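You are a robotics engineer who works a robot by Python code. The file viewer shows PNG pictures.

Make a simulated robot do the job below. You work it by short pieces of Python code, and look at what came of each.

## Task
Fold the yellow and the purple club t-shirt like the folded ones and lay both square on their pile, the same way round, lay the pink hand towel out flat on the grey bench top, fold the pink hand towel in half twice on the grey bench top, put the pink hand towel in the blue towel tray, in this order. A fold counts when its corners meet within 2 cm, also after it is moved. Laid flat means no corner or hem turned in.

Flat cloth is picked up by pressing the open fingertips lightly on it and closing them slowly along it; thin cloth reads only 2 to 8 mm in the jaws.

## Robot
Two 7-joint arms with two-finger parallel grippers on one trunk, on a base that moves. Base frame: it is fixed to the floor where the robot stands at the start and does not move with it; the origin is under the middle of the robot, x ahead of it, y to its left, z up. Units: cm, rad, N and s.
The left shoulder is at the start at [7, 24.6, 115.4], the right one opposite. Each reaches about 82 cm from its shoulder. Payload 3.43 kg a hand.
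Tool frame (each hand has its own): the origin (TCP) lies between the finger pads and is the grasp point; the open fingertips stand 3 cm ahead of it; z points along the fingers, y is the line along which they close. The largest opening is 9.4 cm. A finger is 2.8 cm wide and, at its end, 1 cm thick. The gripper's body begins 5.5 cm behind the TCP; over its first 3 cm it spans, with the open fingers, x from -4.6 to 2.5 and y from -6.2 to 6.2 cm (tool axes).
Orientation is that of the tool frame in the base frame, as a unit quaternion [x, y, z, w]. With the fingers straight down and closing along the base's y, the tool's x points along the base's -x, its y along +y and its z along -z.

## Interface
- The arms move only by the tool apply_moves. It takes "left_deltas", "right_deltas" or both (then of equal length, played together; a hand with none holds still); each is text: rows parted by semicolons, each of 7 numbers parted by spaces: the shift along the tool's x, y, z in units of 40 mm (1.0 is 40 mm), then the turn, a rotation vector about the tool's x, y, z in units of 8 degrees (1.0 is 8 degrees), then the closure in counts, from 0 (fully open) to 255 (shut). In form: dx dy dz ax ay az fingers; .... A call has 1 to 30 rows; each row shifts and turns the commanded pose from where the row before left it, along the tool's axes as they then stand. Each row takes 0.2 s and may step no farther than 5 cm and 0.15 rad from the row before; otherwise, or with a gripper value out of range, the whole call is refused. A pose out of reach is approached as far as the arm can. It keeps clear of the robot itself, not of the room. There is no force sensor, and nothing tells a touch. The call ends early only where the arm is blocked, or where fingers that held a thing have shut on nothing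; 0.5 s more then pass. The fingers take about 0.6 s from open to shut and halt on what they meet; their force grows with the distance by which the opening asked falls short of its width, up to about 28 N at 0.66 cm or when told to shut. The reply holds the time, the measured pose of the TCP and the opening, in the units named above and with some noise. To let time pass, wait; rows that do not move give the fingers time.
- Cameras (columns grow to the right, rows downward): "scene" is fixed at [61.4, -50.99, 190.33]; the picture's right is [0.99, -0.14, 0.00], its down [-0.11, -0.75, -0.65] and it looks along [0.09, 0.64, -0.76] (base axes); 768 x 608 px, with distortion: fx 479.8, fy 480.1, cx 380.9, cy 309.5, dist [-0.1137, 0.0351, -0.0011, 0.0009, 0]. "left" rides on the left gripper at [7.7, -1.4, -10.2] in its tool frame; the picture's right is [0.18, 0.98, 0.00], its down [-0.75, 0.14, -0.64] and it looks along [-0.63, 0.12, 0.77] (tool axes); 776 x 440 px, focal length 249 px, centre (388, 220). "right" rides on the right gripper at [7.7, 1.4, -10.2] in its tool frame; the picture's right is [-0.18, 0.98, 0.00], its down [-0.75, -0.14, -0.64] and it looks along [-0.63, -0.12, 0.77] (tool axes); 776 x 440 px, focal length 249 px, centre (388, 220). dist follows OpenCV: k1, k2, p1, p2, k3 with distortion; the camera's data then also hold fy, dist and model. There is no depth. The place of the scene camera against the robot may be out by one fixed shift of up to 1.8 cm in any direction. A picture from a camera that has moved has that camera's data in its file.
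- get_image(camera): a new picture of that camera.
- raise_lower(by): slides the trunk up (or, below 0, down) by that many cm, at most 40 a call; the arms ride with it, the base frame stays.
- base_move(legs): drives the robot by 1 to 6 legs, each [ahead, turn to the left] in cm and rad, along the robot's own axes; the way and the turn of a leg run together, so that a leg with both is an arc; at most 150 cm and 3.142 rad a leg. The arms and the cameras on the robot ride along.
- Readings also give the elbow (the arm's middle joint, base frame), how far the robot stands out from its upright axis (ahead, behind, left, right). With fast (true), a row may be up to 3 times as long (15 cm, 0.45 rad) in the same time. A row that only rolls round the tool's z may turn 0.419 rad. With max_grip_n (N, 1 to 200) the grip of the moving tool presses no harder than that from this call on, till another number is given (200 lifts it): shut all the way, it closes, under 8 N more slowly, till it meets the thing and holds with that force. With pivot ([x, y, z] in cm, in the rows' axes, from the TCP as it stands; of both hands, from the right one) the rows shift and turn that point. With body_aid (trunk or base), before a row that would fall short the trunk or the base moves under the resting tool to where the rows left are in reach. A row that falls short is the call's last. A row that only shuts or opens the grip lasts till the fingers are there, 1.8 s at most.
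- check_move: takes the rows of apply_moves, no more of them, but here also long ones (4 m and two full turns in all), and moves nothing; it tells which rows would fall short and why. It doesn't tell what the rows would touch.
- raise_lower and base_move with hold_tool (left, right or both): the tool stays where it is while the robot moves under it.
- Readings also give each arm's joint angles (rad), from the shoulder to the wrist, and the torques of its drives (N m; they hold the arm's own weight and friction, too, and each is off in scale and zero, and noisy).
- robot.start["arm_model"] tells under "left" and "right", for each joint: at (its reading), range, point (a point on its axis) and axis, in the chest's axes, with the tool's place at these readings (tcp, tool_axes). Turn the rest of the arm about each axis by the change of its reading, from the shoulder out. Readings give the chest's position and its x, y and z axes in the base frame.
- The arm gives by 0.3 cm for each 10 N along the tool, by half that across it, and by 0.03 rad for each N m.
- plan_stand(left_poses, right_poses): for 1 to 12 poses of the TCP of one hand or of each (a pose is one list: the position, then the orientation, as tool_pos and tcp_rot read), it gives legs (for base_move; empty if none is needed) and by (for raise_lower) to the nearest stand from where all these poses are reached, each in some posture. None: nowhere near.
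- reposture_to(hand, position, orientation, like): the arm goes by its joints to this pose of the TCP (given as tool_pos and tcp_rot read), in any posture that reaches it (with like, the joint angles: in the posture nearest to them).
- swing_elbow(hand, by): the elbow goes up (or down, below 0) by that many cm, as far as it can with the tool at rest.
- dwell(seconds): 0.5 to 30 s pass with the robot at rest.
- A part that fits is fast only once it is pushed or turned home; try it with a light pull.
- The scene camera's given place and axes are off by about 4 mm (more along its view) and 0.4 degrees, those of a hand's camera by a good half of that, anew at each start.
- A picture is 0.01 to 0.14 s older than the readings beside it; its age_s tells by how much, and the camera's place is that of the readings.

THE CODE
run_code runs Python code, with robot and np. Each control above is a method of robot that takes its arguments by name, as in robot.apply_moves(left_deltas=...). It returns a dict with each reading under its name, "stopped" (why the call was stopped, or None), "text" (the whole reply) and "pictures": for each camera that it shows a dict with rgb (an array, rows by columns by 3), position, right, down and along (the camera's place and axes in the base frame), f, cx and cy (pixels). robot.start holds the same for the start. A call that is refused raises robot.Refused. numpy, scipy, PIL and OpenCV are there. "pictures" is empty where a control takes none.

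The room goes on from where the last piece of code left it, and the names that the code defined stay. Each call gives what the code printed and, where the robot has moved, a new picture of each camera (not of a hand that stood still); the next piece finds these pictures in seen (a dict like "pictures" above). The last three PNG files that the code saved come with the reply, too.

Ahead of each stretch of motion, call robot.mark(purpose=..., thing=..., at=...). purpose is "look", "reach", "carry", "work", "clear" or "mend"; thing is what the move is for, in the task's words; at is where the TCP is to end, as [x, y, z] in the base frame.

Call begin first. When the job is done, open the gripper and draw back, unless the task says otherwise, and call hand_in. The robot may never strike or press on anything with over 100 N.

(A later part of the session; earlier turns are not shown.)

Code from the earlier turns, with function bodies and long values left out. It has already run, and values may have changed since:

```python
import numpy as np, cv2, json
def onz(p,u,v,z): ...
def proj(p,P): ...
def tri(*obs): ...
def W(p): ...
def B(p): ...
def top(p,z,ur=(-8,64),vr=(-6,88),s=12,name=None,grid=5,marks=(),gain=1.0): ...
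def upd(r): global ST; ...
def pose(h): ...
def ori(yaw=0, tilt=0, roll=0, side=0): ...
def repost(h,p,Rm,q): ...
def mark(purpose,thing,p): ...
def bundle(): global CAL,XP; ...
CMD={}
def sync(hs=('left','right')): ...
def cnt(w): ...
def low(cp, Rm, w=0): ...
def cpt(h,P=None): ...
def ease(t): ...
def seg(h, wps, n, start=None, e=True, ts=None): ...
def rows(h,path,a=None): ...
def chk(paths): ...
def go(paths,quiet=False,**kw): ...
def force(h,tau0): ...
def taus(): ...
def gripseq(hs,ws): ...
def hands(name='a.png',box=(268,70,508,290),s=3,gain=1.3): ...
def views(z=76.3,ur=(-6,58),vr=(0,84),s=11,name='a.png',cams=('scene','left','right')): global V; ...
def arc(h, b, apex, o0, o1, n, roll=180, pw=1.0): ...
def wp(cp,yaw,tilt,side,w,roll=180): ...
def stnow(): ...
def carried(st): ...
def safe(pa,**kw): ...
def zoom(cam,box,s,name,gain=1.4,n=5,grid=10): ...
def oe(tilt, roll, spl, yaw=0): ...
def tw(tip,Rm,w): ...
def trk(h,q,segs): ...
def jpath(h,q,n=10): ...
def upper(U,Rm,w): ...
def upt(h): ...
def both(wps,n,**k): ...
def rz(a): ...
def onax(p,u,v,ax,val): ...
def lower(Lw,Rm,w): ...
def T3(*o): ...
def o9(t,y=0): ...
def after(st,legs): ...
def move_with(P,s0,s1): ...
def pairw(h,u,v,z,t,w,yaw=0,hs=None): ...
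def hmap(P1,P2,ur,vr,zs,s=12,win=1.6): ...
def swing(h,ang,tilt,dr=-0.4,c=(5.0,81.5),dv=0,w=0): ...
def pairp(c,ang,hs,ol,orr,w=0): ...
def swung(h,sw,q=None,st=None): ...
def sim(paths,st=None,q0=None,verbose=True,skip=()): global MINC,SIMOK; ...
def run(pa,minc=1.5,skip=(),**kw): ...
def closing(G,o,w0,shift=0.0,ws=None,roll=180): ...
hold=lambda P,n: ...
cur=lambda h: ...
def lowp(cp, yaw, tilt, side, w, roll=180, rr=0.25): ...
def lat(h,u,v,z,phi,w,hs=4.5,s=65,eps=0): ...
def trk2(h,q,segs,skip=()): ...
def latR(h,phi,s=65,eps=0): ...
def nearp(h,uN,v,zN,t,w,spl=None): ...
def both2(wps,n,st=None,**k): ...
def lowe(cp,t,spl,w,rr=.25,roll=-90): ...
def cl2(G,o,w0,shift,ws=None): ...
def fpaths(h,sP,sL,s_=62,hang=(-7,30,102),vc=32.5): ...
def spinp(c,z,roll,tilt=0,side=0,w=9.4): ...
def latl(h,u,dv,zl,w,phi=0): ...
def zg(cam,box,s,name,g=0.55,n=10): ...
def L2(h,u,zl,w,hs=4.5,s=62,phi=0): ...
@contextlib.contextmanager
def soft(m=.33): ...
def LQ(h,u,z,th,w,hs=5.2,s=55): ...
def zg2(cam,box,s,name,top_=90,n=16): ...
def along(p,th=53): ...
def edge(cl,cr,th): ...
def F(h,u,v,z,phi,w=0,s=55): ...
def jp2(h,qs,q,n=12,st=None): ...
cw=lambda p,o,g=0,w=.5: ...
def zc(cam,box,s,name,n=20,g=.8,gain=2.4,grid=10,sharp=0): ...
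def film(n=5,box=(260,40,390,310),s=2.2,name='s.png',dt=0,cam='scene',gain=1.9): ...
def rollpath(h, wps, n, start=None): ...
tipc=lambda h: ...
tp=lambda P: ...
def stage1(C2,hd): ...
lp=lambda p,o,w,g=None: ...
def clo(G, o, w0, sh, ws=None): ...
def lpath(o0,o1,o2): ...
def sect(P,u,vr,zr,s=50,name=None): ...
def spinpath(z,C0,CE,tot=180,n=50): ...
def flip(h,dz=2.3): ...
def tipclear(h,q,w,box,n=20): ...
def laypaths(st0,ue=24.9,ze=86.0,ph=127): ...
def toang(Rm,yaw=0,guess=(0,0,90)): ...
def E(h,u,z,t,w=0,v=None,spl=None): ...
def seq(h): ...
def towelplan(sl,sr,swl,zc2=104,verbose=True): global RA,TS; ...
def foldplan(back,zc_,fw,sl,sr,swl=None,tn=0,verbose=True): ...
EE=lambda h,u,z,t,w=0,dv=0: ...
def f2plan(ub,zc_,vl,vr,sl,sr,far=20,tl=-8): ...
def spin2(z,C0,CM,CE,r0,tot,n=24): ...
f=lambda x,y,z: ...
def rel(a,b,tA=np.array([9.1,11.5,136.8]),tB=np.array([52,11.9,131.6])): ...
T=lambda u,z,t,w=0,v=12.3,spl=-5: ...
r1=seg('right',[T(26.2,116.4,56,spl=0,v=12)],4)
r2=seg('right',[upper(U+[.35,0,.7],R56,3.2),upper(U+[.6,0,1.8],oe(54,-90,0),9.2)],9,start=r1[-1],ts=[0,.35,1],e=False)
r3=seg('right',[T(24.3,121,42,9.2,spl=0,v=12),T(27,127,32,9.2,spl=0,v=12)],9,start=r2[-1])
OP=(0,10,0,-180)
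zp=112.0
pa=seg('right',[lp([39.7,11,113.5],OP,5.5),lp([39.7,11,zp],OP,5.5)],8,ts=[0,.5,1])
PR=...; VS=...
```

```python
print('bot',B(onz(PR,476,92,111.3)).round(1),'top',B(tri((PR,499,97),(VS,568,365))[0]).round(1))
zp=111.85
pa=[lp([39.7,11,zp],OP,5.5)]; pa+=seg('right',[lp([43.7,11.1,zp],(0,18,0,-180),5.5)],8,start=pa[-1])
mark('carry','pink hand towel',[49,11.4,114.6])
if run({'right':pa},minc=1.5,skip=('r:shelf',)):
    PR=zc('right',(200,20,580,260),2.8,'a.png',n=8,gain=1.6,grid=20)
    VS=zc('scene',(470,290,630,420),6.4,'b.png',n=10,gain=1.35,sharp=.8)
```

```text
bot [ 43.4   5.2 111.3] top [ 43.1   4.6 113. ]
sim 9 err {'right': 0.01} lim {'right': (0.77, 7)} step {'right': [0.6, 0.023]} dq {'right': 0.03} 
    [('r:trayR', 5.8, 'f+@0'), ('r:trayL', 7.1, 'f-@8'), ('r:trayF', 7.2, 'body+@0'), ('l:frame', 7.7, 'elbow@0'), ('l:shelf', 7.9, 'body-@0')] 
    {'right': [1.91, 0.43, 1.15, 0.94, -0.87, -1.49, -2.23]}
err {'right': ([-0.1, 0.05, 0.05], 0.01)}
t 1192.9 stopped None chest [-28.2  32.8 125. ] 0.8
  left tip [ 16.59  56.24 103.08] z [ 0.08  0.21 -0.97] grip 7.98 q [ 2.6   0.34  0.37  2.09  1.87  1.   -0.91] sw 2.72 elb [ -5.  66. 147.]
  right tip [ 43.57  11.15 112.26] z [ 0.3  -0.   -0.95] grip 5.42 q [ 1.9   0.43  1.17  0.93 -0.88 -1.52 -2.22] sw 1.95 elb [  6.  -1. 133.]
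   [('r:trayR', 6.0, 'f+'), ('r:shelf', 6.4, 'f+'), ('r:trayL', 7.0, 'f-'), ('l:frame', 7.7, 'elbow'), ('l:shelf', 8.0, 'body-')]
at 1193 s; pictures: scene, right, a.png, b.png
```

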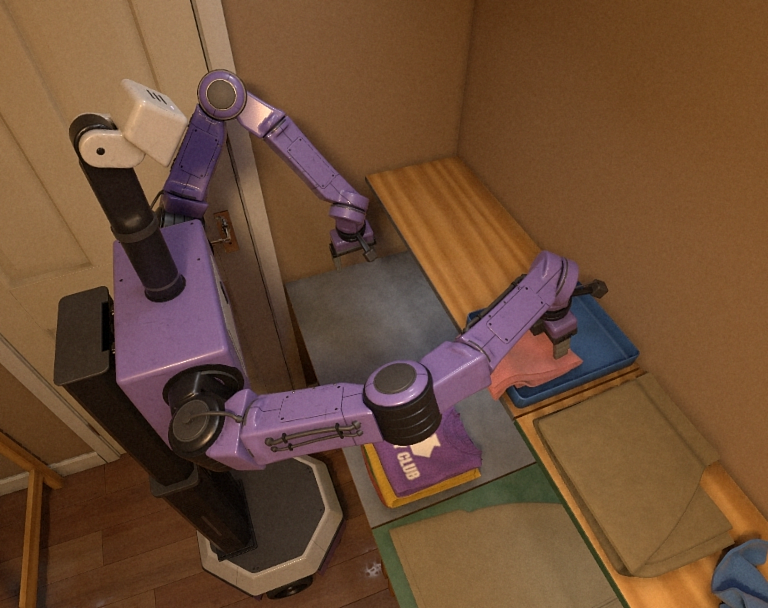

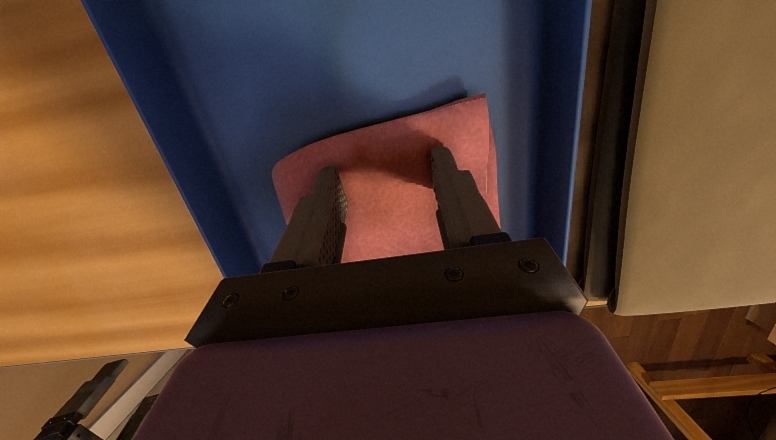

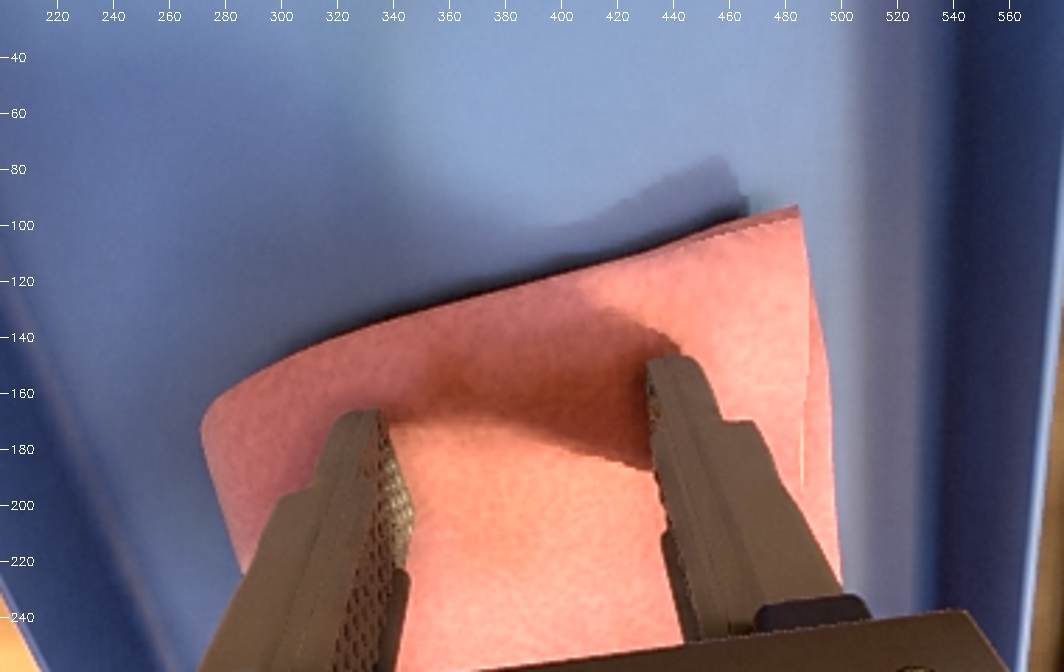

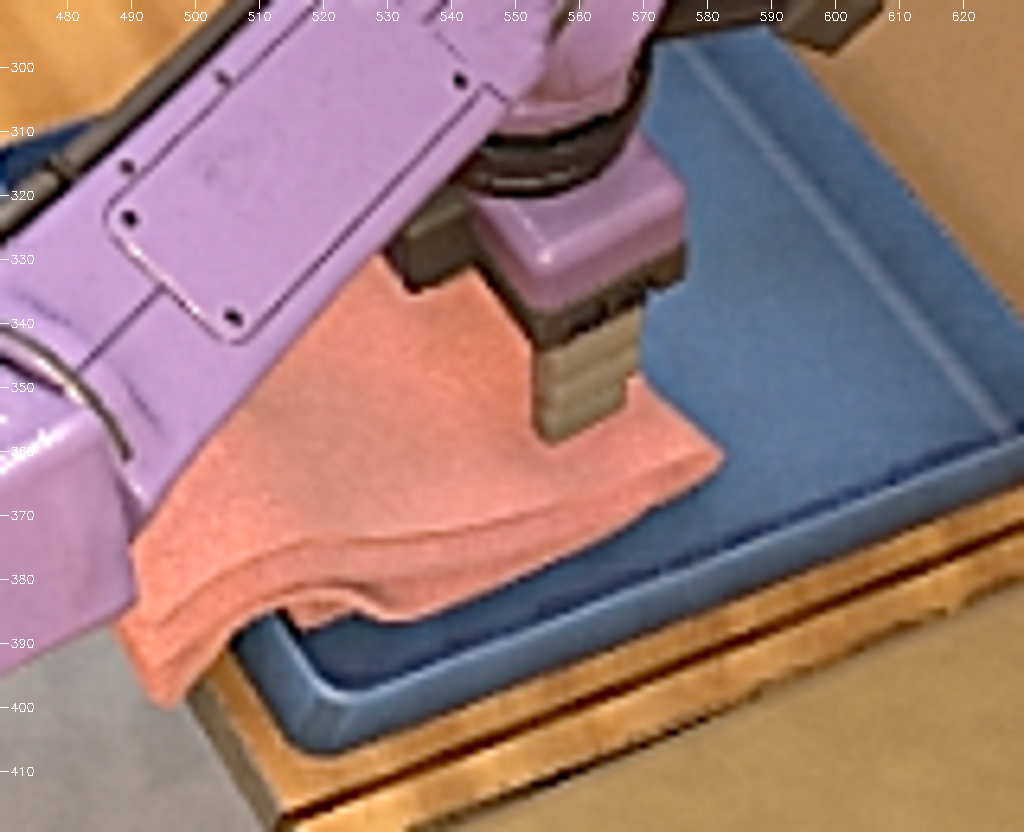

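```python
VS=zc('scene',(480,345,595,410),9.5,'a.png',n=30,gain=1.3,sharp=1.2,g=.9,grid=5)
PR=zc('right',(250,60,520,250),4,'b.png',n=16,gain=2.2,grid=20)
top(PR,112.3,(32,52),(0,24),36,'c.png',grid=2)
print(B(PR['position']).round(1),[B(onz(VS,515,388,z)).round(1) for z in(110.7,112)])
Rm=pose('right')[1]; print('y axis',Rm[:,1].round(4),'cmd',CMD['right'][1][:,1].round(4))
```

```text
[ 47.    9.5 127.3] [array([ 31.9,   5.1, 110.7]), array([ 31.2,   4.5, 112. ])]
y axis [-4.7e-03 -1.0e+00 -5.0e-04] cmd [-0. -1. -0.]
at 1193 s; pictures: a.png, b.png, c.png
```

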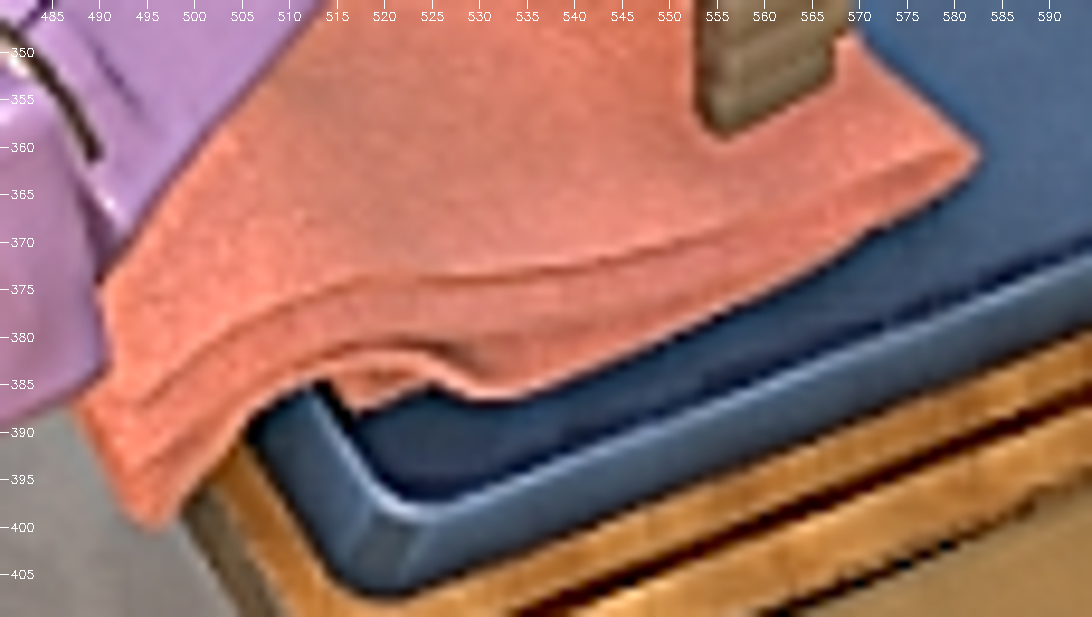

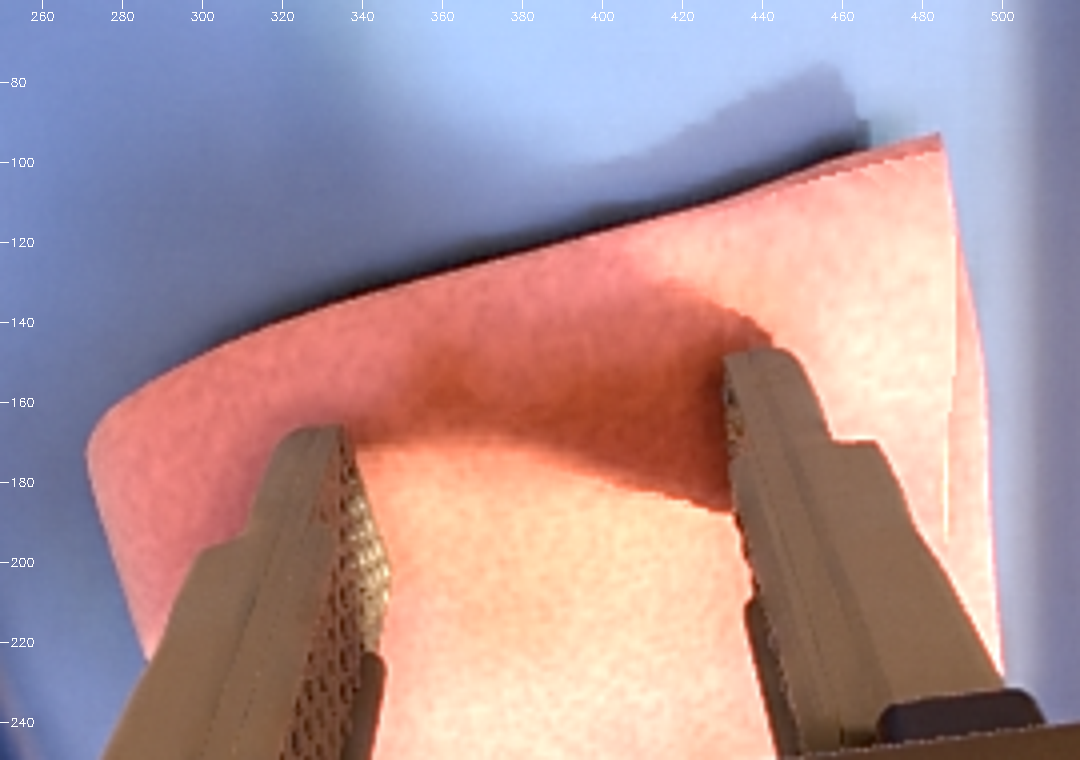

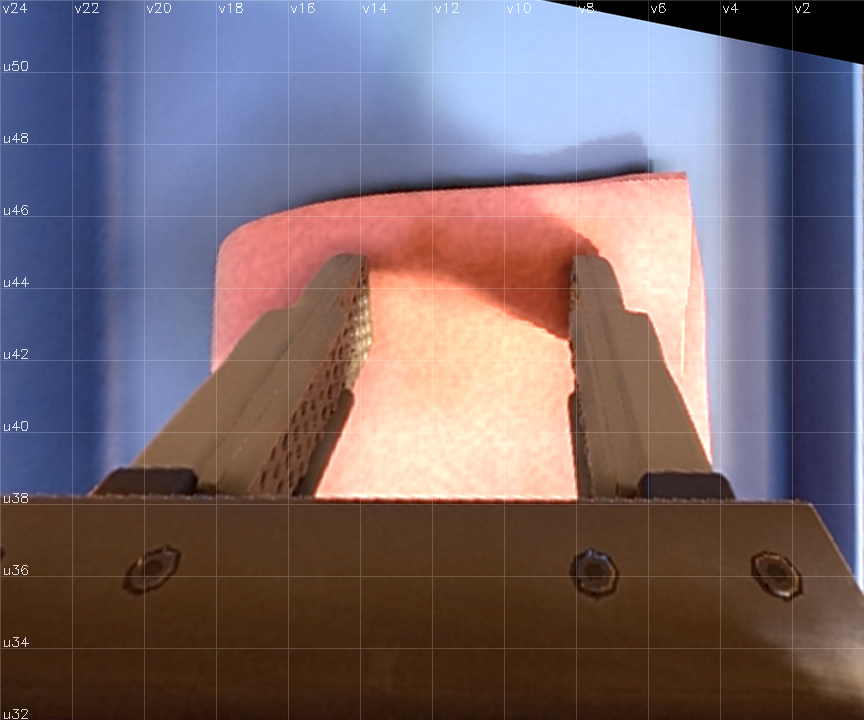

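```python
pa=seg('right',[lp([43.3,11.1,116.5],(0,18,0,-180),6),tw([34,11.5,123.5],ori(0,28,-140,0),8),T(24.5,123,50,9.2,spl=0,v=11.8),T(23.5,117,68,9.2,spl=0,v=11.6)],30)
with soft():
    q=sim({'right':pa},skip=('r:shelf',))
    for tl in(75,85,95):
        Rm=oe(tl,-90,0)
        pb=seg('right',[lower([26,11.6,110.3],Rm,9.2),lower([28.7,11.6,110.8],Rm,9.2),lower([28.7,11.6,114.6],Rm,2)],14,start=pa[-1])
        sim({'right':pb},q0=q)
```

```text
sim 30 err {'right': 1.02} lim {'right': (0.0, 4)} step {'right': [1.5, 0.108]} dq {'right': 0.19} 
    [('r:trayR', 6.4, 'f+@0'), ('r:trayL', 7.5, 'f-@0'), ('l:frame', 7.7, 'elbow@0'), ('l:shelf', 8.0, 'body-@0'), ('r:back', 9.2, 'cam@0')] 
    {'right': [2.75, 0.9, 0.4, 2.51, -2.32, -1.19, 0.72]}
sim 14 err {'right': 7.18} lim {'right': (0.0, 4)} step {'right': [1.1, 0.018]} dq {'right': 0.4} 
    [('r:trayF', 4.5, 'f+@11'), ('r:trayR', 5.8, 'f+@10'), ('r:shelf', 7.0, 'f+@11'), ('l:frame', 7.7, 'elbow@0'), ('l:shelf', 8.0, 'body-@0')] 
    {'right': [2.74, 0.65, 0.22, 2.39, -2.53, -1.22, 1.08]}
sim 14 err {'right': 6.2} lim {'right': (0.0, 2)} step {'right': [1.1, 0.038]} dq {'right': 0.86} 
    [('r:trayF', 4.2, 'f+@12'), ('r:shelf', 5.3, 'f+@12'), ('l:frame', 7.7, 'elbow@0'), ('r:trayR', 7.9, 'f+@12'), ('l:shelf', 8.0, 'body-@0')] 
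    {'right': [2.66, -0.4, 0.02, 2.38, -2.53, -1.4, 2.26]}
sim 14 err {'right': 4.79} lim {'right': (0.0, 2)} step {'right': [1.1, 0.057]} dq {'right': 1.27} 
    [('r:trayF', 4.5, 'f+@13'), ('r:shelf', 4.8, 'f+@13'), ('l:frame', 7.7, 'elbow@0'), ('l:shelf', 8.0, 'body-@0'), ('l:wall', 9.6, 'elbow@0')] 
    {'right': [2.51, -0.39, 0.0, 2.34, -2.33, -1.75, 2.38]}
at 1193 s; pictures: none, as the robot has not moved
```

```python
s0=stnow()
pa=seg('right',[lp([43.3,11.1,116.5],(0,18,0,-180),6),tw([37,11.5,123],ori(0,30,-135,0),8),T(35,124,48,9.2,spl=0,v=11.8)],20)
with soft():
    q=sim({'right':pa},skip=('r:shelf',))
    for back in(-12,-15):
      s1=after(s0,[[back,0]])
      for tl,sp_ in((75,0),(85,0),(85,-6)):
        Rm=oe(tl,-90,sp_); print('==',back,tl,sp_)
        pb=seg('right',[lower([22,11.6,112],Rm,9.2),lower([26,11.6,110.3],Rm,9.2),lower([28.7,11.6,110.8],Rm,9.2),lower([28.7,11.6,114.6],Rm,2)],24,start=move_with(pa[-1],s0,s1))
        sim({'right':pb},s1,q0=q)
```

```text
sim 20 err {'right': 0.01} lim {'right': (0.47, 1)} step {'right': [1.6, 0.143]} dq {'right': 0.15} 
    [('r:trayR', 6.4, 'f+@0'), ('r:trayL', 7.5, 'f-@0'), ('l:frame', 7.7, 'elbow@0'), ('l:shelf', 8.0, 'body-@0'), ('r:back', 9.2, 'cam@0')] 
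    {'right': [2.49, 0.81, 0.86, 1.87, -1.43, -1.11, -0.17]}
== -12 75 0
sim 24 err {'right': 11.1} lim {'right': (0.0, 5)} step {'right': [1.4, 0.039]} dq {'right': 0.48} 
    [('r:trayF', 6.0, 'f+@21'), ('r:trayR', 6.0, 'f+@21'), ('r:shelf', 8.7, 'f+@22'), ('l:frame', 9.1, 'elbow@0'), ('l:wall', 9.8, 'elbow@0')] 
    {'right': [2.06, 1.1, 0.98, 1.96, -2.53, -1.14, 0.34]}
== -12 85 0
sim 24 err {'right': 11.64} lim {'right': (0.0, 2)} step {'right': [1.4, 0.05]} dq {'right': 1.0} 
    [('r:trayF', 5.2, 'f+@22'), ('r:trayR', 5.2, 'f+@22'), ('r:shelf', 6.6, 'f+@21'), ('l:frame', 9.1, 'elbow@0'), ('l:wall', 9.8, 'elbow@0')] 
    {'right': [2.44, -0.4, -0.09, 1.97, -2.53, -1.25, 2.15]}
== -12 85 -6
sim 24 err {'right': 0} lim {'right': (0.0, 5)} step {'right': [1.4, 0.05]} dq {'right': 0.42} 
    [('r:trayF', 4.5, 'f+@22'), ('r:shelf', 5.1, 'f+@22'), ('l:frame', 9.1, 'elbow@0'), ('l:wall', 9.8, 'elbow@0'), ('r:trayL', 9.9, 'f+@22')] 
    {'right': [2.43, -0.05, 0.12, 1.91, -2.53, -1.17, 1.69]}
== -15 75 0
sim 24 err {'right': 10.84} lim {'right': (0.0, 5)} step {'right': [1.3, 0.039]} dq {'right': 0.47} 
    [('r:trayF', 5.8, 'f+@21'), ('r:trayR', 5.8, 'f+@21'), ('r:shelf', 8.6, 'f+@21'), ('l:wall', 9.8, 'elbow@0'), ('l:frame', 10.6, 'elbow@0')] 
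    {'right': [1.96, 1.03, 1.09, 1.82, -2.53, -1.07, 0.29]}
== -15 85 0
sim 24 err {'right': 13.22} lim {'right': (0.0, 2)} step {'right': [1.4, 0.05]} dq {'right': 0.92} 
    [('r:trayF', 5.9, 'f+@21'), ('r:trayR', 5.9, 'f+@21'), ('r:shelf', 6.7, 'f+@22'), ('l:wall', 9.8, 'elbow@0'), ('r:trayL', 10.1, 'f+@22')] 
    {'right': [2.32, -0.4, -0.41, 1.84, -2.53, -1.0, 2.49]}
== -15 85 -6
sim 24 err {'right': 0.06} lim {'right': (0.0, 5)} step {'right': [1.4, 0.05]} dq {'right': 0.45} 
    [('r:trayF', 4.5, 'f+@22'), ('r:shelf', 5.1, 'f+@22'), ('l:wall', 9.8, 'elbow@0'), ('r:trayL', 9.9, 'f+@22'), ('l:frame', 10.6, 'elbow@0')] 
    {'right': [2.38, -0.33, -0.07, 1.79, -2.53, -0.99, 1.92]}
at 1193 s; pictures: none, as the robot has not moved
```

```python
for zc_ in(119,114,109):
  for back in(-10,-14):
    s1=after(s0,[[back,0]])[:3]+(zc_,)
    for tl,sp_ in((72,0),(80,0),(80,-4)):
        Rm=oe(tl,-90,sp_)
        pb=seg('right',[lower([22,11.6,112],Rm,9.2),lower([26,11.6,110.3],Rm,9.2),lower([28.7,11.6,110.8],Rm,9.2),lower([28.7,11.6,114.6],Rm,2)],24,start=move_with(pa[-1],s0,s1))
        with soft(): print(zc_,back,tl,sp_,trk2('right',q['right'],[(s1,pb)],skip=('r:shelf','tray')))
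```

```text
119 -10 72 0 ('err 0.0 lim j5 0.17 |j6|min 0.98 dq 0.09', [('r:chest', 22.3, 'fa2@13'), ('r:pile', 26.4, 'body+@17'), ('r:back', 31.3, 'f-@21')], [2.3, 0.8, 0.8, 2.0, -2.3, -1.0, 0.4])
119 -10 80 0 ('err 7.2 lim j5 0.00 |j6|min 1.08 dq 0.40', [('r:chest', 21.7, 'fa2@13'), ('r:pile', 26.2, 'body+@16'), ('r:back', 33.1, 'f-@22')], [2.1, 1.1, 1.1, 2.0, -2.5, -1.2, 0.3])
119 -10 80 -4 ('err 0.0 lim j5 0.01 |j6|min 1.10 dq 0.09', [('r:chest', 21.2, 'fa2@14'), ('r:pile', 25.0, 'body+@19'), ('r:back', 32.5, 'f-@22')], [2.3, 0.8, 0.8, 2.0, -2.5, -1.2, 0.7])
119 -14 72 0 ('err 0.0 lim j5 0.16 |j6|min 0.88 dq 0.09', [('r:chest', 24.5, 'elbow@21'), ('r:pile', 26.4, 'body+@17'), ('r:back', 31.3, 'f-@21')], [2.2, 0.8, 0.8, 1.8, -2.3, -0.9, 0.4])
119 -14 80 0 ('err 8.3 lim j5 0.00 |j6|min 1.02 dq 0.40', [('r:chest', 24.1, 'fa2@11'), ('r:pile', 26.8, 'body+@14'), ('r:back', 33.2, 'f-@22')], [2.3, 0.9, 0.8, 1.9, -2.5, -1.0, 0.5])
119 -14 80 -4 ('err 0.0 lim j5 0.00 |j6|min 1.03 dq 0.09', [('r:chest', 23.1, 'elbow@22'), ('r:pile', 25.0, 'body+@18'), ('r:back', 32.5, 'f-@22')], [2.3, 0.6, 0.6, 1.9, -2.5, -1.0, 0.8])
114 -10 72 0 ('err 0.0 lim j5 0.33 |j6|min 0.96 dq 0.08', [('r:chest', 22.4, 'fa2@13'), ('r:pile', 26.4, 'body+@17'), ('r:back', 31.3, 'f-@21')], [2.4, 0.8, 0.8, 2.0, -2.2, -1.0, 0.3])
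114 -10 80 0 ('err 0.0 lim j5 0.07 |j6|min 1.03 dq 0.09', [('r:chest', 21.4, 'fa2@14'), ('r:pile', 25.0, 'body+@18'), ('r:back', 32.5, 'f-@22')], [2.4, 0.9, 0.8, 2.0, -2.4, -1.0, 0.5])
114 -10 80 -4 ('err 0.0 lim j5 0.14 |j6|min 1.11 dq 0.08', [('r:chest', 20.9, 'fa2@14'), ('r:pile', 25.0, 'body+@18'), ('r:back', 32.5, 'f-@22')], [2.4, 0.8, 0.8, 2.0, -2.4, -1.1, 0.6])
114 -14 72 0 ('err 0.0 lim j5 0.32 |j6|min 0.87 dq 0.08', [('r:chest', 24.3, 'elbow@21'), ('r:pile', 26.4, 'body+@17'), ('r:back', 31.3, 'f-@21')], [2.3, 0.8, 0.9, 1.8, -2.2, -0.9, 0.2])
114 -14 80 0 ('err 0.0 lim j5 0.05 |j6|min 0.94 dq 0.10', [('r:chest', 24.0, 'fa2@13'), ('r:pile', 25.0, 'body+@18'), ('r:back', 32.5, 'f-@22')], [2.3, 0.8, 0.9, 1.8, -2.5, -1.0, 0.4])
114 -14 80 -4 ('err 0.0 lim j5 0.12 |j6|min 1.04 dq 0.09', [('r:chest', 23.6, 'fa2@13'), ('r:pile', 25.0, 'body+@18'), ('r:back', 32.5, 'f-@22')], [2.3, 0.7, 0.8, 1.8, -2.4, -1.1, 0.5])
109 -10 72 0 ('err 0.0 lim j1 0.34 |j6|min 0.95 dq 0.06', [('r:chest', 23.1, 'fa2@14'), ('r:pile', 24.7, 'body+@1'), ('r:back', 31.4, 'f-@22')], [2.5, 0.8, 0.9, 1.9, -2.0, -1.0, 0.1])
109 -10 80 0 ('err 0.0 lim j5 0.23 |j6|min 1.00 dq 0.08', [('r:chest', 21.8, 'fa2@15'), ('r:pile', 24.7, 'body+@1'), ('r:back', 32.6, 'f-@22')], [2.5, 0.9, 0.9, 2.0, -2.3, -1.0, 0.3])
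109 -10 80 -4 ('err 0.0 lim j5 0.28 |j6|min 1.09 dq 0.07', [('r:chest', 21.3, 'fa2@15'), ('r:pile', 24.7, 'body+@1'), ('r:back', 32.6, 'f-@22')], [2.5, 0.8, 0.8, 2.0, -2.2, -1.1, 0.4])
109 -14 72 0 ('err 0.0 lim j1 0.41 |j6|min 0.87 dq 0.07', [('r:chest', 24.0, 'elbow@22'), ('r:pile', 24.7, 'body+@1'), ('r:back', 31.4, 'f-@22')], [2.4, 0.7, 0.9, 1.7, -2.0, -0.9, 0.1])
109 -14 80 0 ('err 0.0 lim j5 0.21 |j6|min 0.91 dq 0.08', [('r:chest', 24.3, 'fa2@15'), ('r:pile', 24.7, 'body+@1'), ('r:back', 32.6, 'f-@22')], [2.4, 0.8, 0.9, 1.8, -2.3, -0.9, 0.3])
109 -14 80 -4 ('err 0.0 lim j5 0.26 |j6|min 1.00 dq 0.08', [('r:chest', 23.8, 'fa1@15'), ('r:pile', 24.7, 'body+@1'), ('r:back', 32.6, 'f-@22')], [2.4, 0.7, 0.9, 1.8, -2.3, -1.0, 0.4])
at 1193 s; pictures: none, as the robot has not moved
```

```python
pa=seg('right',[lp([43.3,11.1,116.5],(0,18,0,-180),6),tw([37,11.5,123],ori(0,30,-135,0),8),T(32.5,128,55,9.2,spl=0,v=11.6)],23)
mark('mend','pink hand towel',[20,11.6,116])
if run({'right':pa},minc=1.5,skip=('r:shelf',),quiet=True):
    upd(robot.base_move(legs=[[-10,0]])); upd(robot.raise_lower(by=-12)); upd(robot.dwell(seconds=0.5)); sync()
    RP=oe(78,-90,0)
    pb=seg('right',[lower([22.5,11.6,110.6],RP,9.2)],8)
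    if run({'right':pb},minc=1.5):
        PR=zc('right',(240,0,520,280),3.6,'a.png',n=8,gain=1.5,grid=20)
        VS=zc('scene',(450,300,610,420),6.4,'b.png',n=16,gain=1.35,sharp=.9)
```

```text
sim 23 err {'right': 0.01} lim {'right': (0.38, 1)} step {'right': [1.5, 0.115]} dq {'right': 0.13} 
    [('r:trayR', 6.4, 'f+@0'), ('r:trayL', 7.5, 'f-@0'), ('l:frame', 7.7, 'elbow@0'), ('l:shelf', 8.0, 'body-@0'), ('r:back', 9.2, 'cam@0')] 
    {'right': [2.59, 0.9, 0.88, 2.0, -1.52, -1.16, -0.07]}
sim 8 err {'right': 0} lim {'right': (0.3, 4)} step {'right': [0.3, 0.065]} dq {'right': 0.13} 
    [('l:frame', 8.4, 'elbow@0'), ('l:wall', 9.7, 'elbow@0'), ('r:trayF', 10.1, 'f-@7'), ('r:shelf', 10.8, 'f+@7'), ('l:handle', 13.3, 'sh@0')] 
    {'right': [2.46, 1.0, 0.84, 2.21, -2.31, -1.16, 0.42]}
err {'right': ([-0.05, 0.02, -0.0], 0.007)}
t 1204.6 stopped None chest [-38.   32.6 113. ] 0.8
  left tip [ 6.77 56.09 91.05] z [ 0.08  0.2  -0.98] grip 7.98 q [ 2.6   0.34  0.37  2.09  1.87  1.   -0.91] sw 2.72 elb [-15.  66. 135.]
  right tip [ 23.4   11.61 115.08] z [ 0.98 -0.   -0.21] grip 8.96 q [ 2.47  1.    0.83  2.21 -2.3  -1.16  0.42] sw 2.0 elb [-18. -15. 126.]
   [('l:frame', 8.4, 'elbow'), ('l:wall', 9.8, 'elbow'), ('r:trayF', 10.2, 'f-'), ('r:shelf', 10.9, 'f+'), ('l:handle', 13.3, 'sh')]
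at 1205 s; pictures: scene, right, left, a.png, b.png
```

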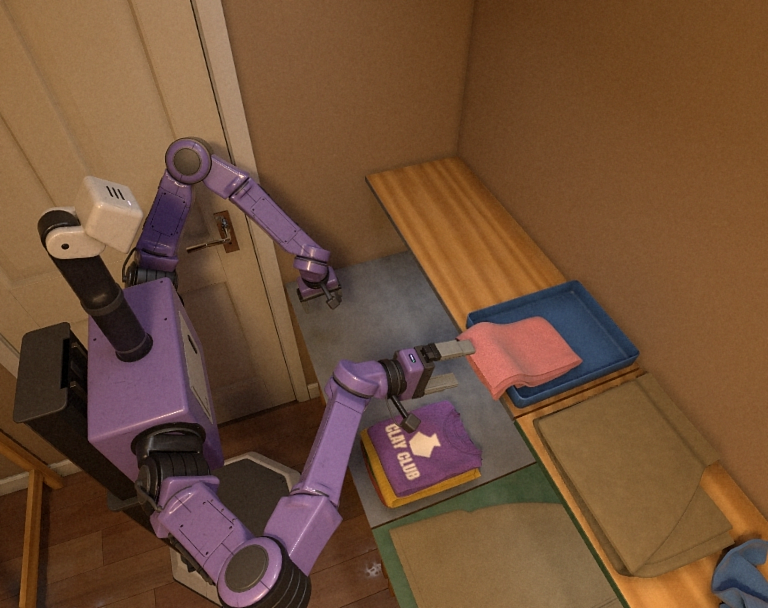

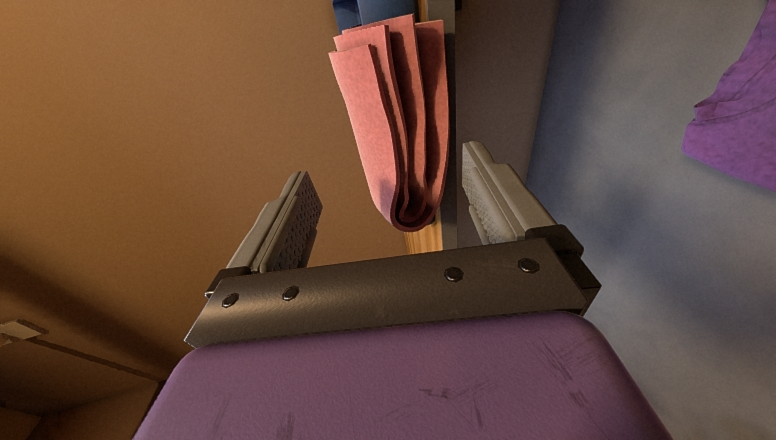

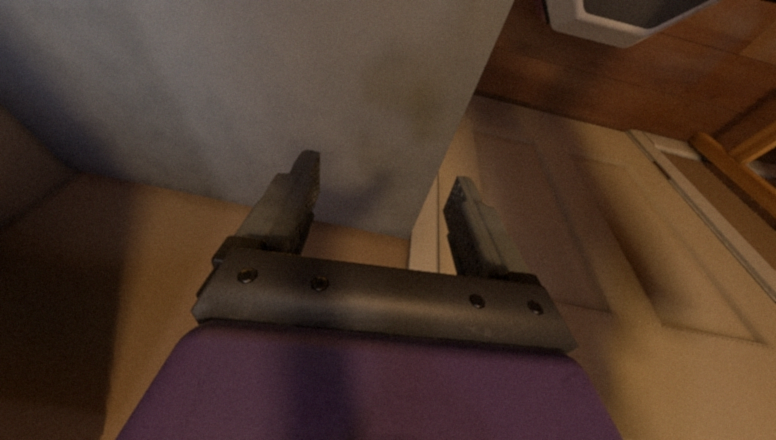

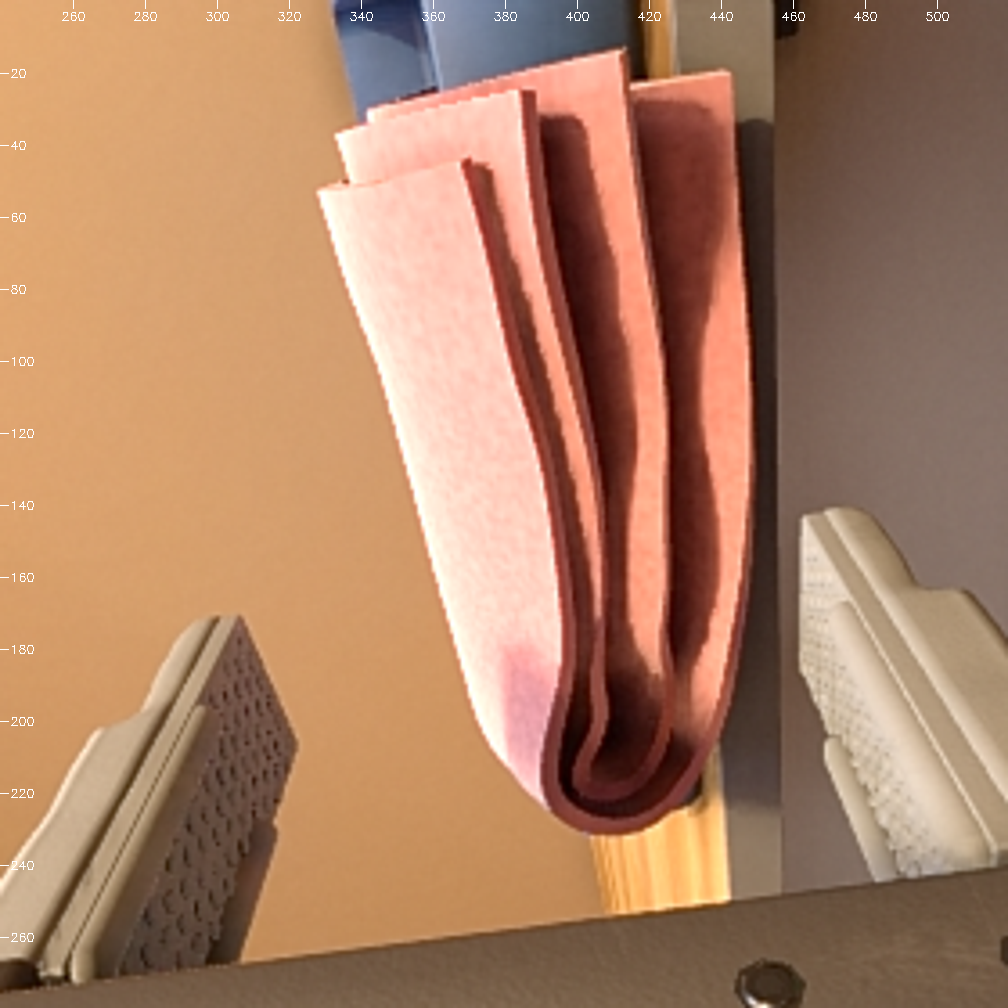

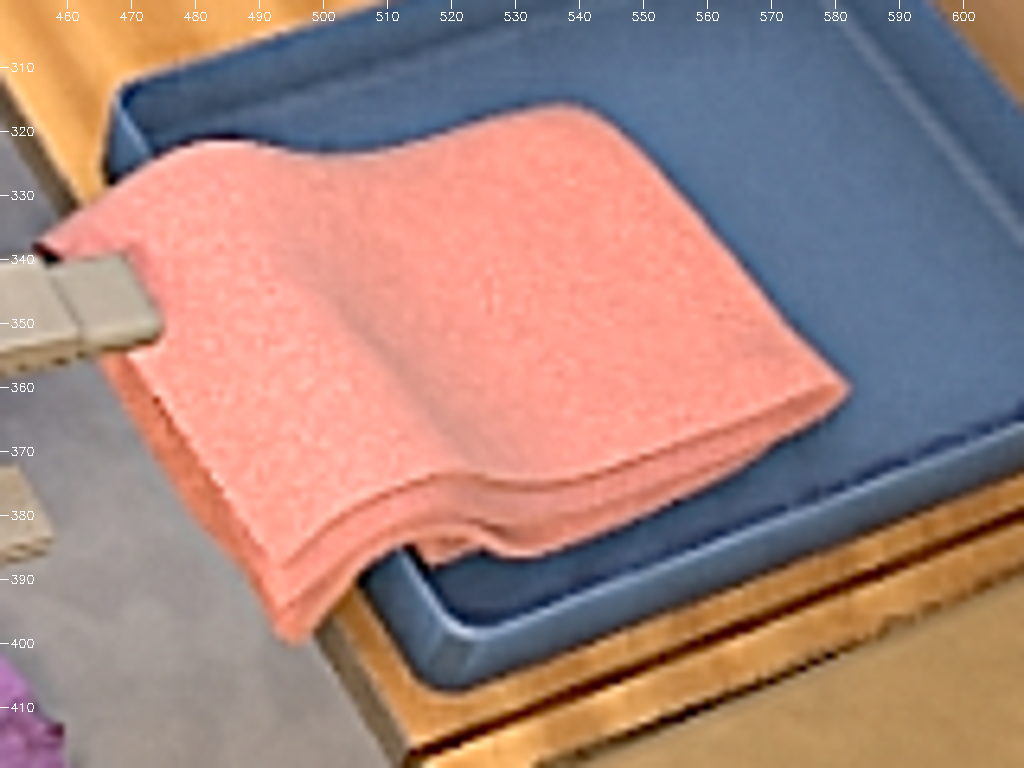

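```python
VS=zc('scene',(470,360,540,410),15,'b.png',n=40,gain=1.3,sharp=1.5,g=1.0,grid=5)
print(B(PR['position']).round(1))
for nm,a in(('L4',(369,44)),('L3',(386.5,25)),('L2',(412.5,13.5)),('L1',(442,19.5))):
    out=[]
    for u in(25,26,27,28):
        X=onax(PR,*a,0,u); out.append((X.round(1).tolist(),proj(VS,W(X)).round(1).tolist()))
    print(nm,out)
```

```text
[ 10.2   3.9 116.3]
L4 [([25.0, 5.0, 114.2], [486.6, 390.6]), ([26.0, 5.0, 114.0], [491.1, 389.0]), ([27.0, 5.1, 113.9], [495.6, 387.3]), ([28.0, 5.2, 113.7], [500.0, 385.7])]
L3 [([25.0, 4.4, 113.2], [487.2, 395.9]), ([26.0, 4.4, 113.0], [491.7, 394.6]), ([27.0, 4.5, 112.7], [496.1, 393.3]), ([28.0, 4.5, 112.5], [500.6, 392.0])]
L2 [([25.0, 4.2, 111.8], [486.4, 400.4]), ([26.0, 4.2, 111.5], [490.8, 399.4]), ([27.0, 4.3, 111.2], [495.2, 398.4]), ([28.0, 4.3, 110.9], [499.5, 397.4])]
L1 [([25.0, 4.7, 110.4], [483.8, 402.1]), ([26.0, 4.8, 110.0], [488.0, 401.2]), ([27.0, 4.8, 109.6], [492.1, 400.3]), ([28.0, 4.9, 109.2], [496.2, 399.5])]
at 1205 s; pictures: b.png
```

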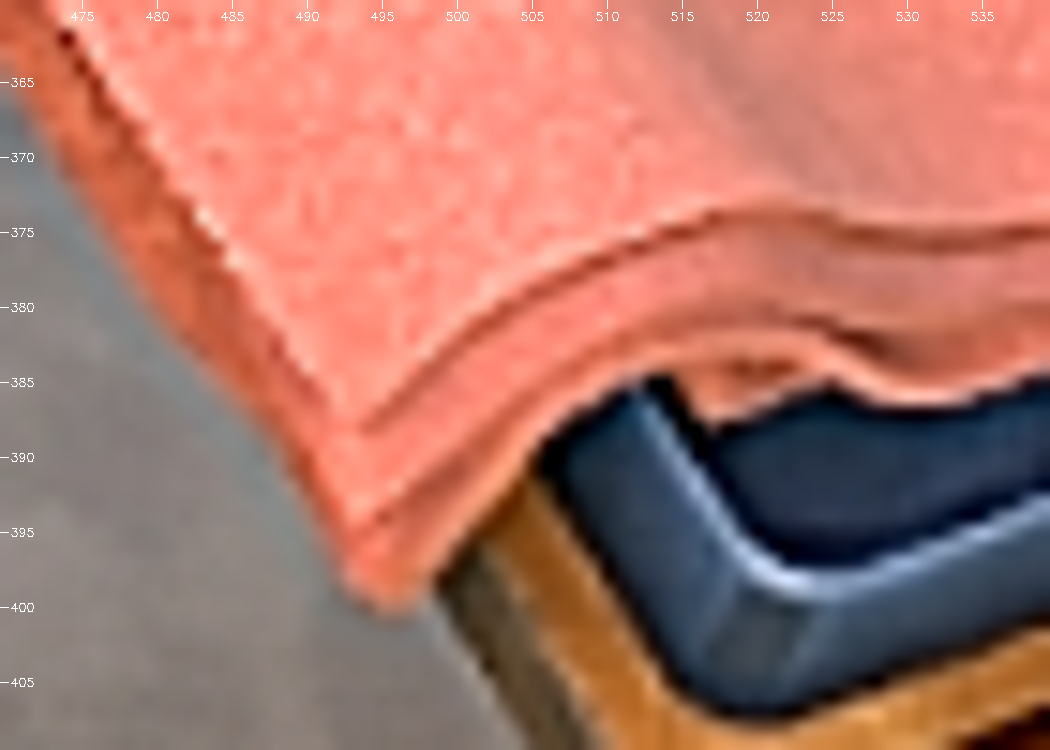

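```python
edges={'L4':[(369,44),(379,90),(389,125),(395,155),(396,180),(392,205),(392,220)],'L3':[(386.5,25),(390,60),(399,105),(406,140),(406,170),(406,200),(401,215)],'L2':[(412.5,13.5),(416,50),(422,95),(425,130),(425,170),(424,200)],'L1':[(442,19.5),(444,60),(447,105),(447.5,140),(445,170),(439,200),(430,222)]}
for nm,e in edges.items():
    print(nm)
    for a in e:
        print('   ',a,[onax(PR,*a,0,u).round(1).tolist() for u in(25.5,26.5,27.5)])
VS2=zc('scene',(450,325,510,405),12,'b.png',n=40,gain=1.3,sharp=1.5,g=1.0,grid=5)
VL=zc('left',(0,0,776,440),1.2,'a.png',n=3,gain=1.3,grid=50)
```

```text
L4
    (369, 44) [[25.5, 5.0, 114.1], [26.5, 5.1, 114.0], [27.5, 5.1, 113.8]]
    (379, 90) [[25.5, 7.2, 114.0], [26.5, 7.4, 113.9], [27.5, 7.6, 113.7]]
    (389, 125) [[25.5, 9.2, 113.8], [26.5, 9.6, 113.7], [27.5, 9.9, 113.5]]
    (395, 155) [[25.5, 11.2, 113.8], [26.5, 11.7, 113.6], [27.5, 12.2, 113.5]]
    (396, 180) [[25.5, 13.1, 114.0], [26.5, 13.7, 113.9], [27.5, 14.3, 113.7]]
    (392, 205) [[25.5, 15.1, 114.7], [26.5, 15.9, 114.6], [27.5, 16.6, 114.5]]
    (392, 220) [[25.5, 16.6, 115.0], [26.5, 17.4, 114.9], [27.5, 18.2, 114.8]]
L3
    (386.5, 25) [[25.5, 4.4, 113.1], [26.5, 4.5, 112.9], [27.5, 4.5, 112.6]]
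    (390, 60) [[25.5, 5.9, 113.2], [26.5, 6.0, 113.0], [27.5, 6.2, 112.7]]
    (399, 105) [[25.5, 8.2, 113.0], [26.5, 8.5, 112.8], [27.5, 8.8, 112.6]]
    (406, 140) [[25.5, 10.4, 112.9], [26.5, 10.9, 112.7], [27.5, 11.3, 112.5]]
    (406, 170) [[25.5, 12.6, 113.2], [26.5, 13.1, 113.0], [27.5, 13.7, 112.8]]
    (406, 200) [[25.5, 15.1, 113.6], [26.5, 15.8, 113.4], [27.5, 16.5, 113.2]]
    (401, 215) [[25.5, 16.3, 114.2], [26.5, 17.1, 114.0], [27.5, 18.0, 113.9]]
L2
    (412.5, 13.5) [[25.5, 4.2, 111.7], [26.5, 4.3, 111.4], [27.5, 4.3, 111.1]]
    (416, 50) [[25.5, 5.8, 111.7], [26.5, 5.9, 111.4], [27.5, 6.0, 111.1]]
    (422, 95) [[25.5, 8.0, 111.6], [26.5, 8.3, 111.3], [27.5, 8.6, 111.0]]
    (425, 130) [[25.5, 10.1, 111.6], [26.5, 10.5, 111.3], [27.5, 10.9, 111.0]]
    (425, 170) [[25.5, 13.0, 111.9], [26.5, 13.6, 111.6], [27.5, 14.1, 111.3]]
    (424, 200) [[25.5, 15.5, 112.2], [26.5, 16.3, 111.9], [27.5, 17.0, 111.6]]
L1
    (442, 19.5) [[25.5, 4.7, 110.2], [26.5, 4.8, 109.8], [27.5, 4.9, 109.4]]
    (444, 60) [[25.5, 6.5, 110.1], [26.5, 6.7, 109.7], [27.5, 6.9, 109.3]]
    (447, 105) [[25.5, 9.0, 110.1], [26.5, 9.3, 109.6], [27.5, 9.6, 109.2]]
    (447.5, 140) [[25.5, 11.2, 110.1], [26.5, 11.7, 109.7], [27.5, 12.2, 109.3]]
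    (445, 170) [[25.5, 13.4, 110.4], [26.5, 14.0, 110.0], [27.5, 14.7, 109.6]]
    (439, 200) [[25.5, 15.9, 111.0], [26.5, 16.7, 110.6], [27.5, 17.5, 110.3]]
    (430, 222) [[25.5, 17.9, 111.9], [26.5, 18.8, 111.6], [27.5, 19.8, 111.3]]
at 1205 s; pictures: b.png, a.png
```

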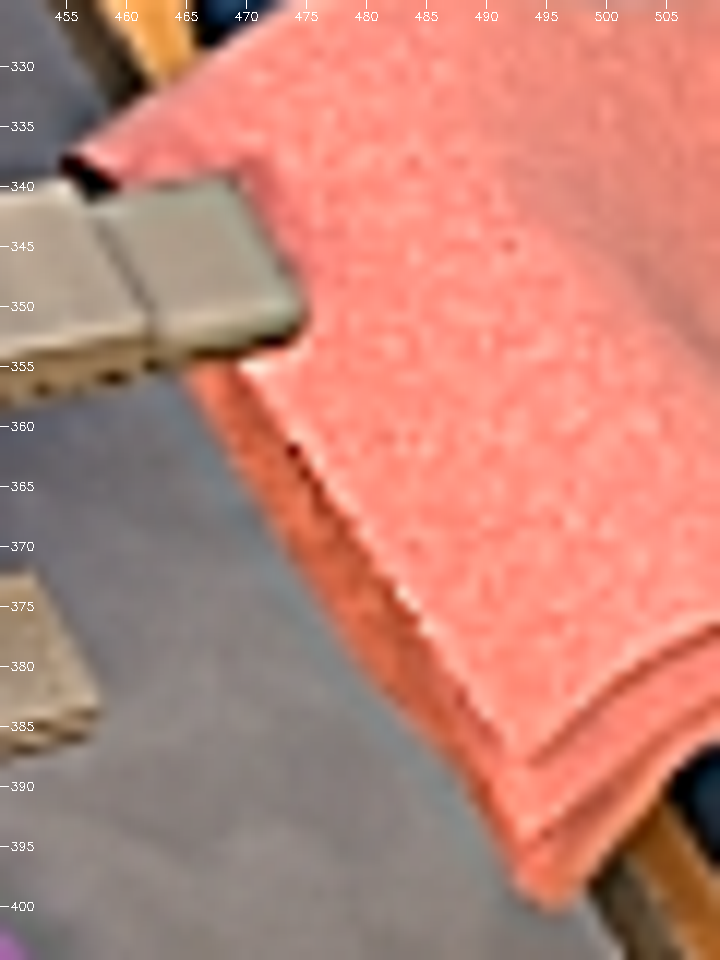

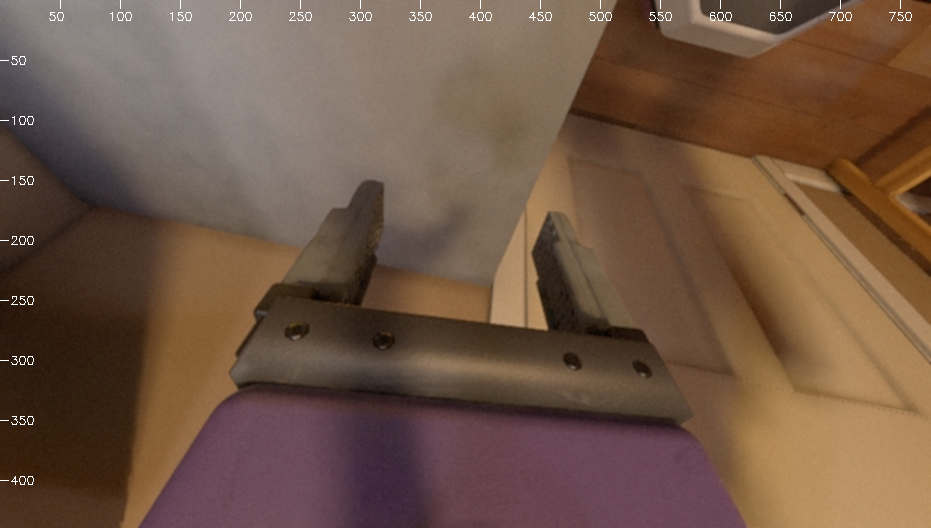

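```python
print('L4 mid',B(onz(VS2,472,358,113.7)).round(1),'L1 mid',B(onz(VS2,468,361,109.7)).round(1))
vg=11.4
Rt=lambda t:oe(t,-90,0)
pb=seg('right',[lower([25,vg,108.5],Rt(80),9.2),lower([28.1,vg,108.5],Rt(80),9.2)],7,ts=[0,.5,1])
pb+=seg('right',[lower([28.2,vg,109.5],Rt(80),9.2),lower([27.4,vg,110.7],Rt(79),9.0),lower([26.3,vg,112.2],Rt(76),8.4),lower([26.0,vg,113.6],Rt(70),7),lower([26.9,vg,114.7],Rt(60),5),lower([27.6,vg,115.1],Rt(52),3.0)],20,start=pb[-1],e=False)
mark('mend','pink hand towel',pb[-1][0])
if run({'right':pb},minc=1.5):
    PR=zc('right',(280,0,500,260),3.8,'a.png',n=8,gain=1.5,grid=20)
    VS=zc('scene',(440,300,600,420),6.4,'b.png',n=16,gain=1.35,sharp=.9)
```

```text
L4 mid [ 26.1  12.6 113.7] L1 mid [ 26.8  14.5 109.7]
sim 27 err {'right': 0.01} lim {'right': (0.31, 4)} step {'right': [1.1, 0.036]} dq {'right': 0.07} 
    [('r:trayF', 4.4, 'f-@6'), ('r:shelf', 4.9, 'f+@6'), ('l:frame', 8.4, 'elbow@0'), ('l:wall', 9.8, 'elbow@0'), ('r:trayR', 10.0, 'f-@6')] 
    {'right': [2.51, 0.73, 0.86, 1.72, -1.39, -1.05, -0.26]}
err {'right': ([-0.03, 0.06, -0.06], 0.003)}
t 1210.5 stopped None chest [-38.   32.7 113. ] 0.8
  left tip [ 6.77 56.1  91.04] z [ 0.08  0.2  -0.98] grip 7.98 q [ 2.6   0.34  0.37  2.09  1.87  1.   -0.91] sw 2.72 elb [-15.  66. 135.]
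  right tip [ 28.49  11.46 116.22] z [ 0.79  0.   -0.62] grip 2.98 q [ 2.51  0.73  0.86  1.72 -1.39 -1.05 -0.26] sw 2.13 elb [-15.  -9. 130.]
   [('r:trayF', 6.0, 'f+'), ('l:frame', 8.4, 'elbow'), ('r:shelf', 8.7, 'f+'), ('l:wall', 9.8, 'elbow'), ('r:trayR', 10.9, 'f+')]
at 1210 s; pictures: scene, right, a.png, b.png
```

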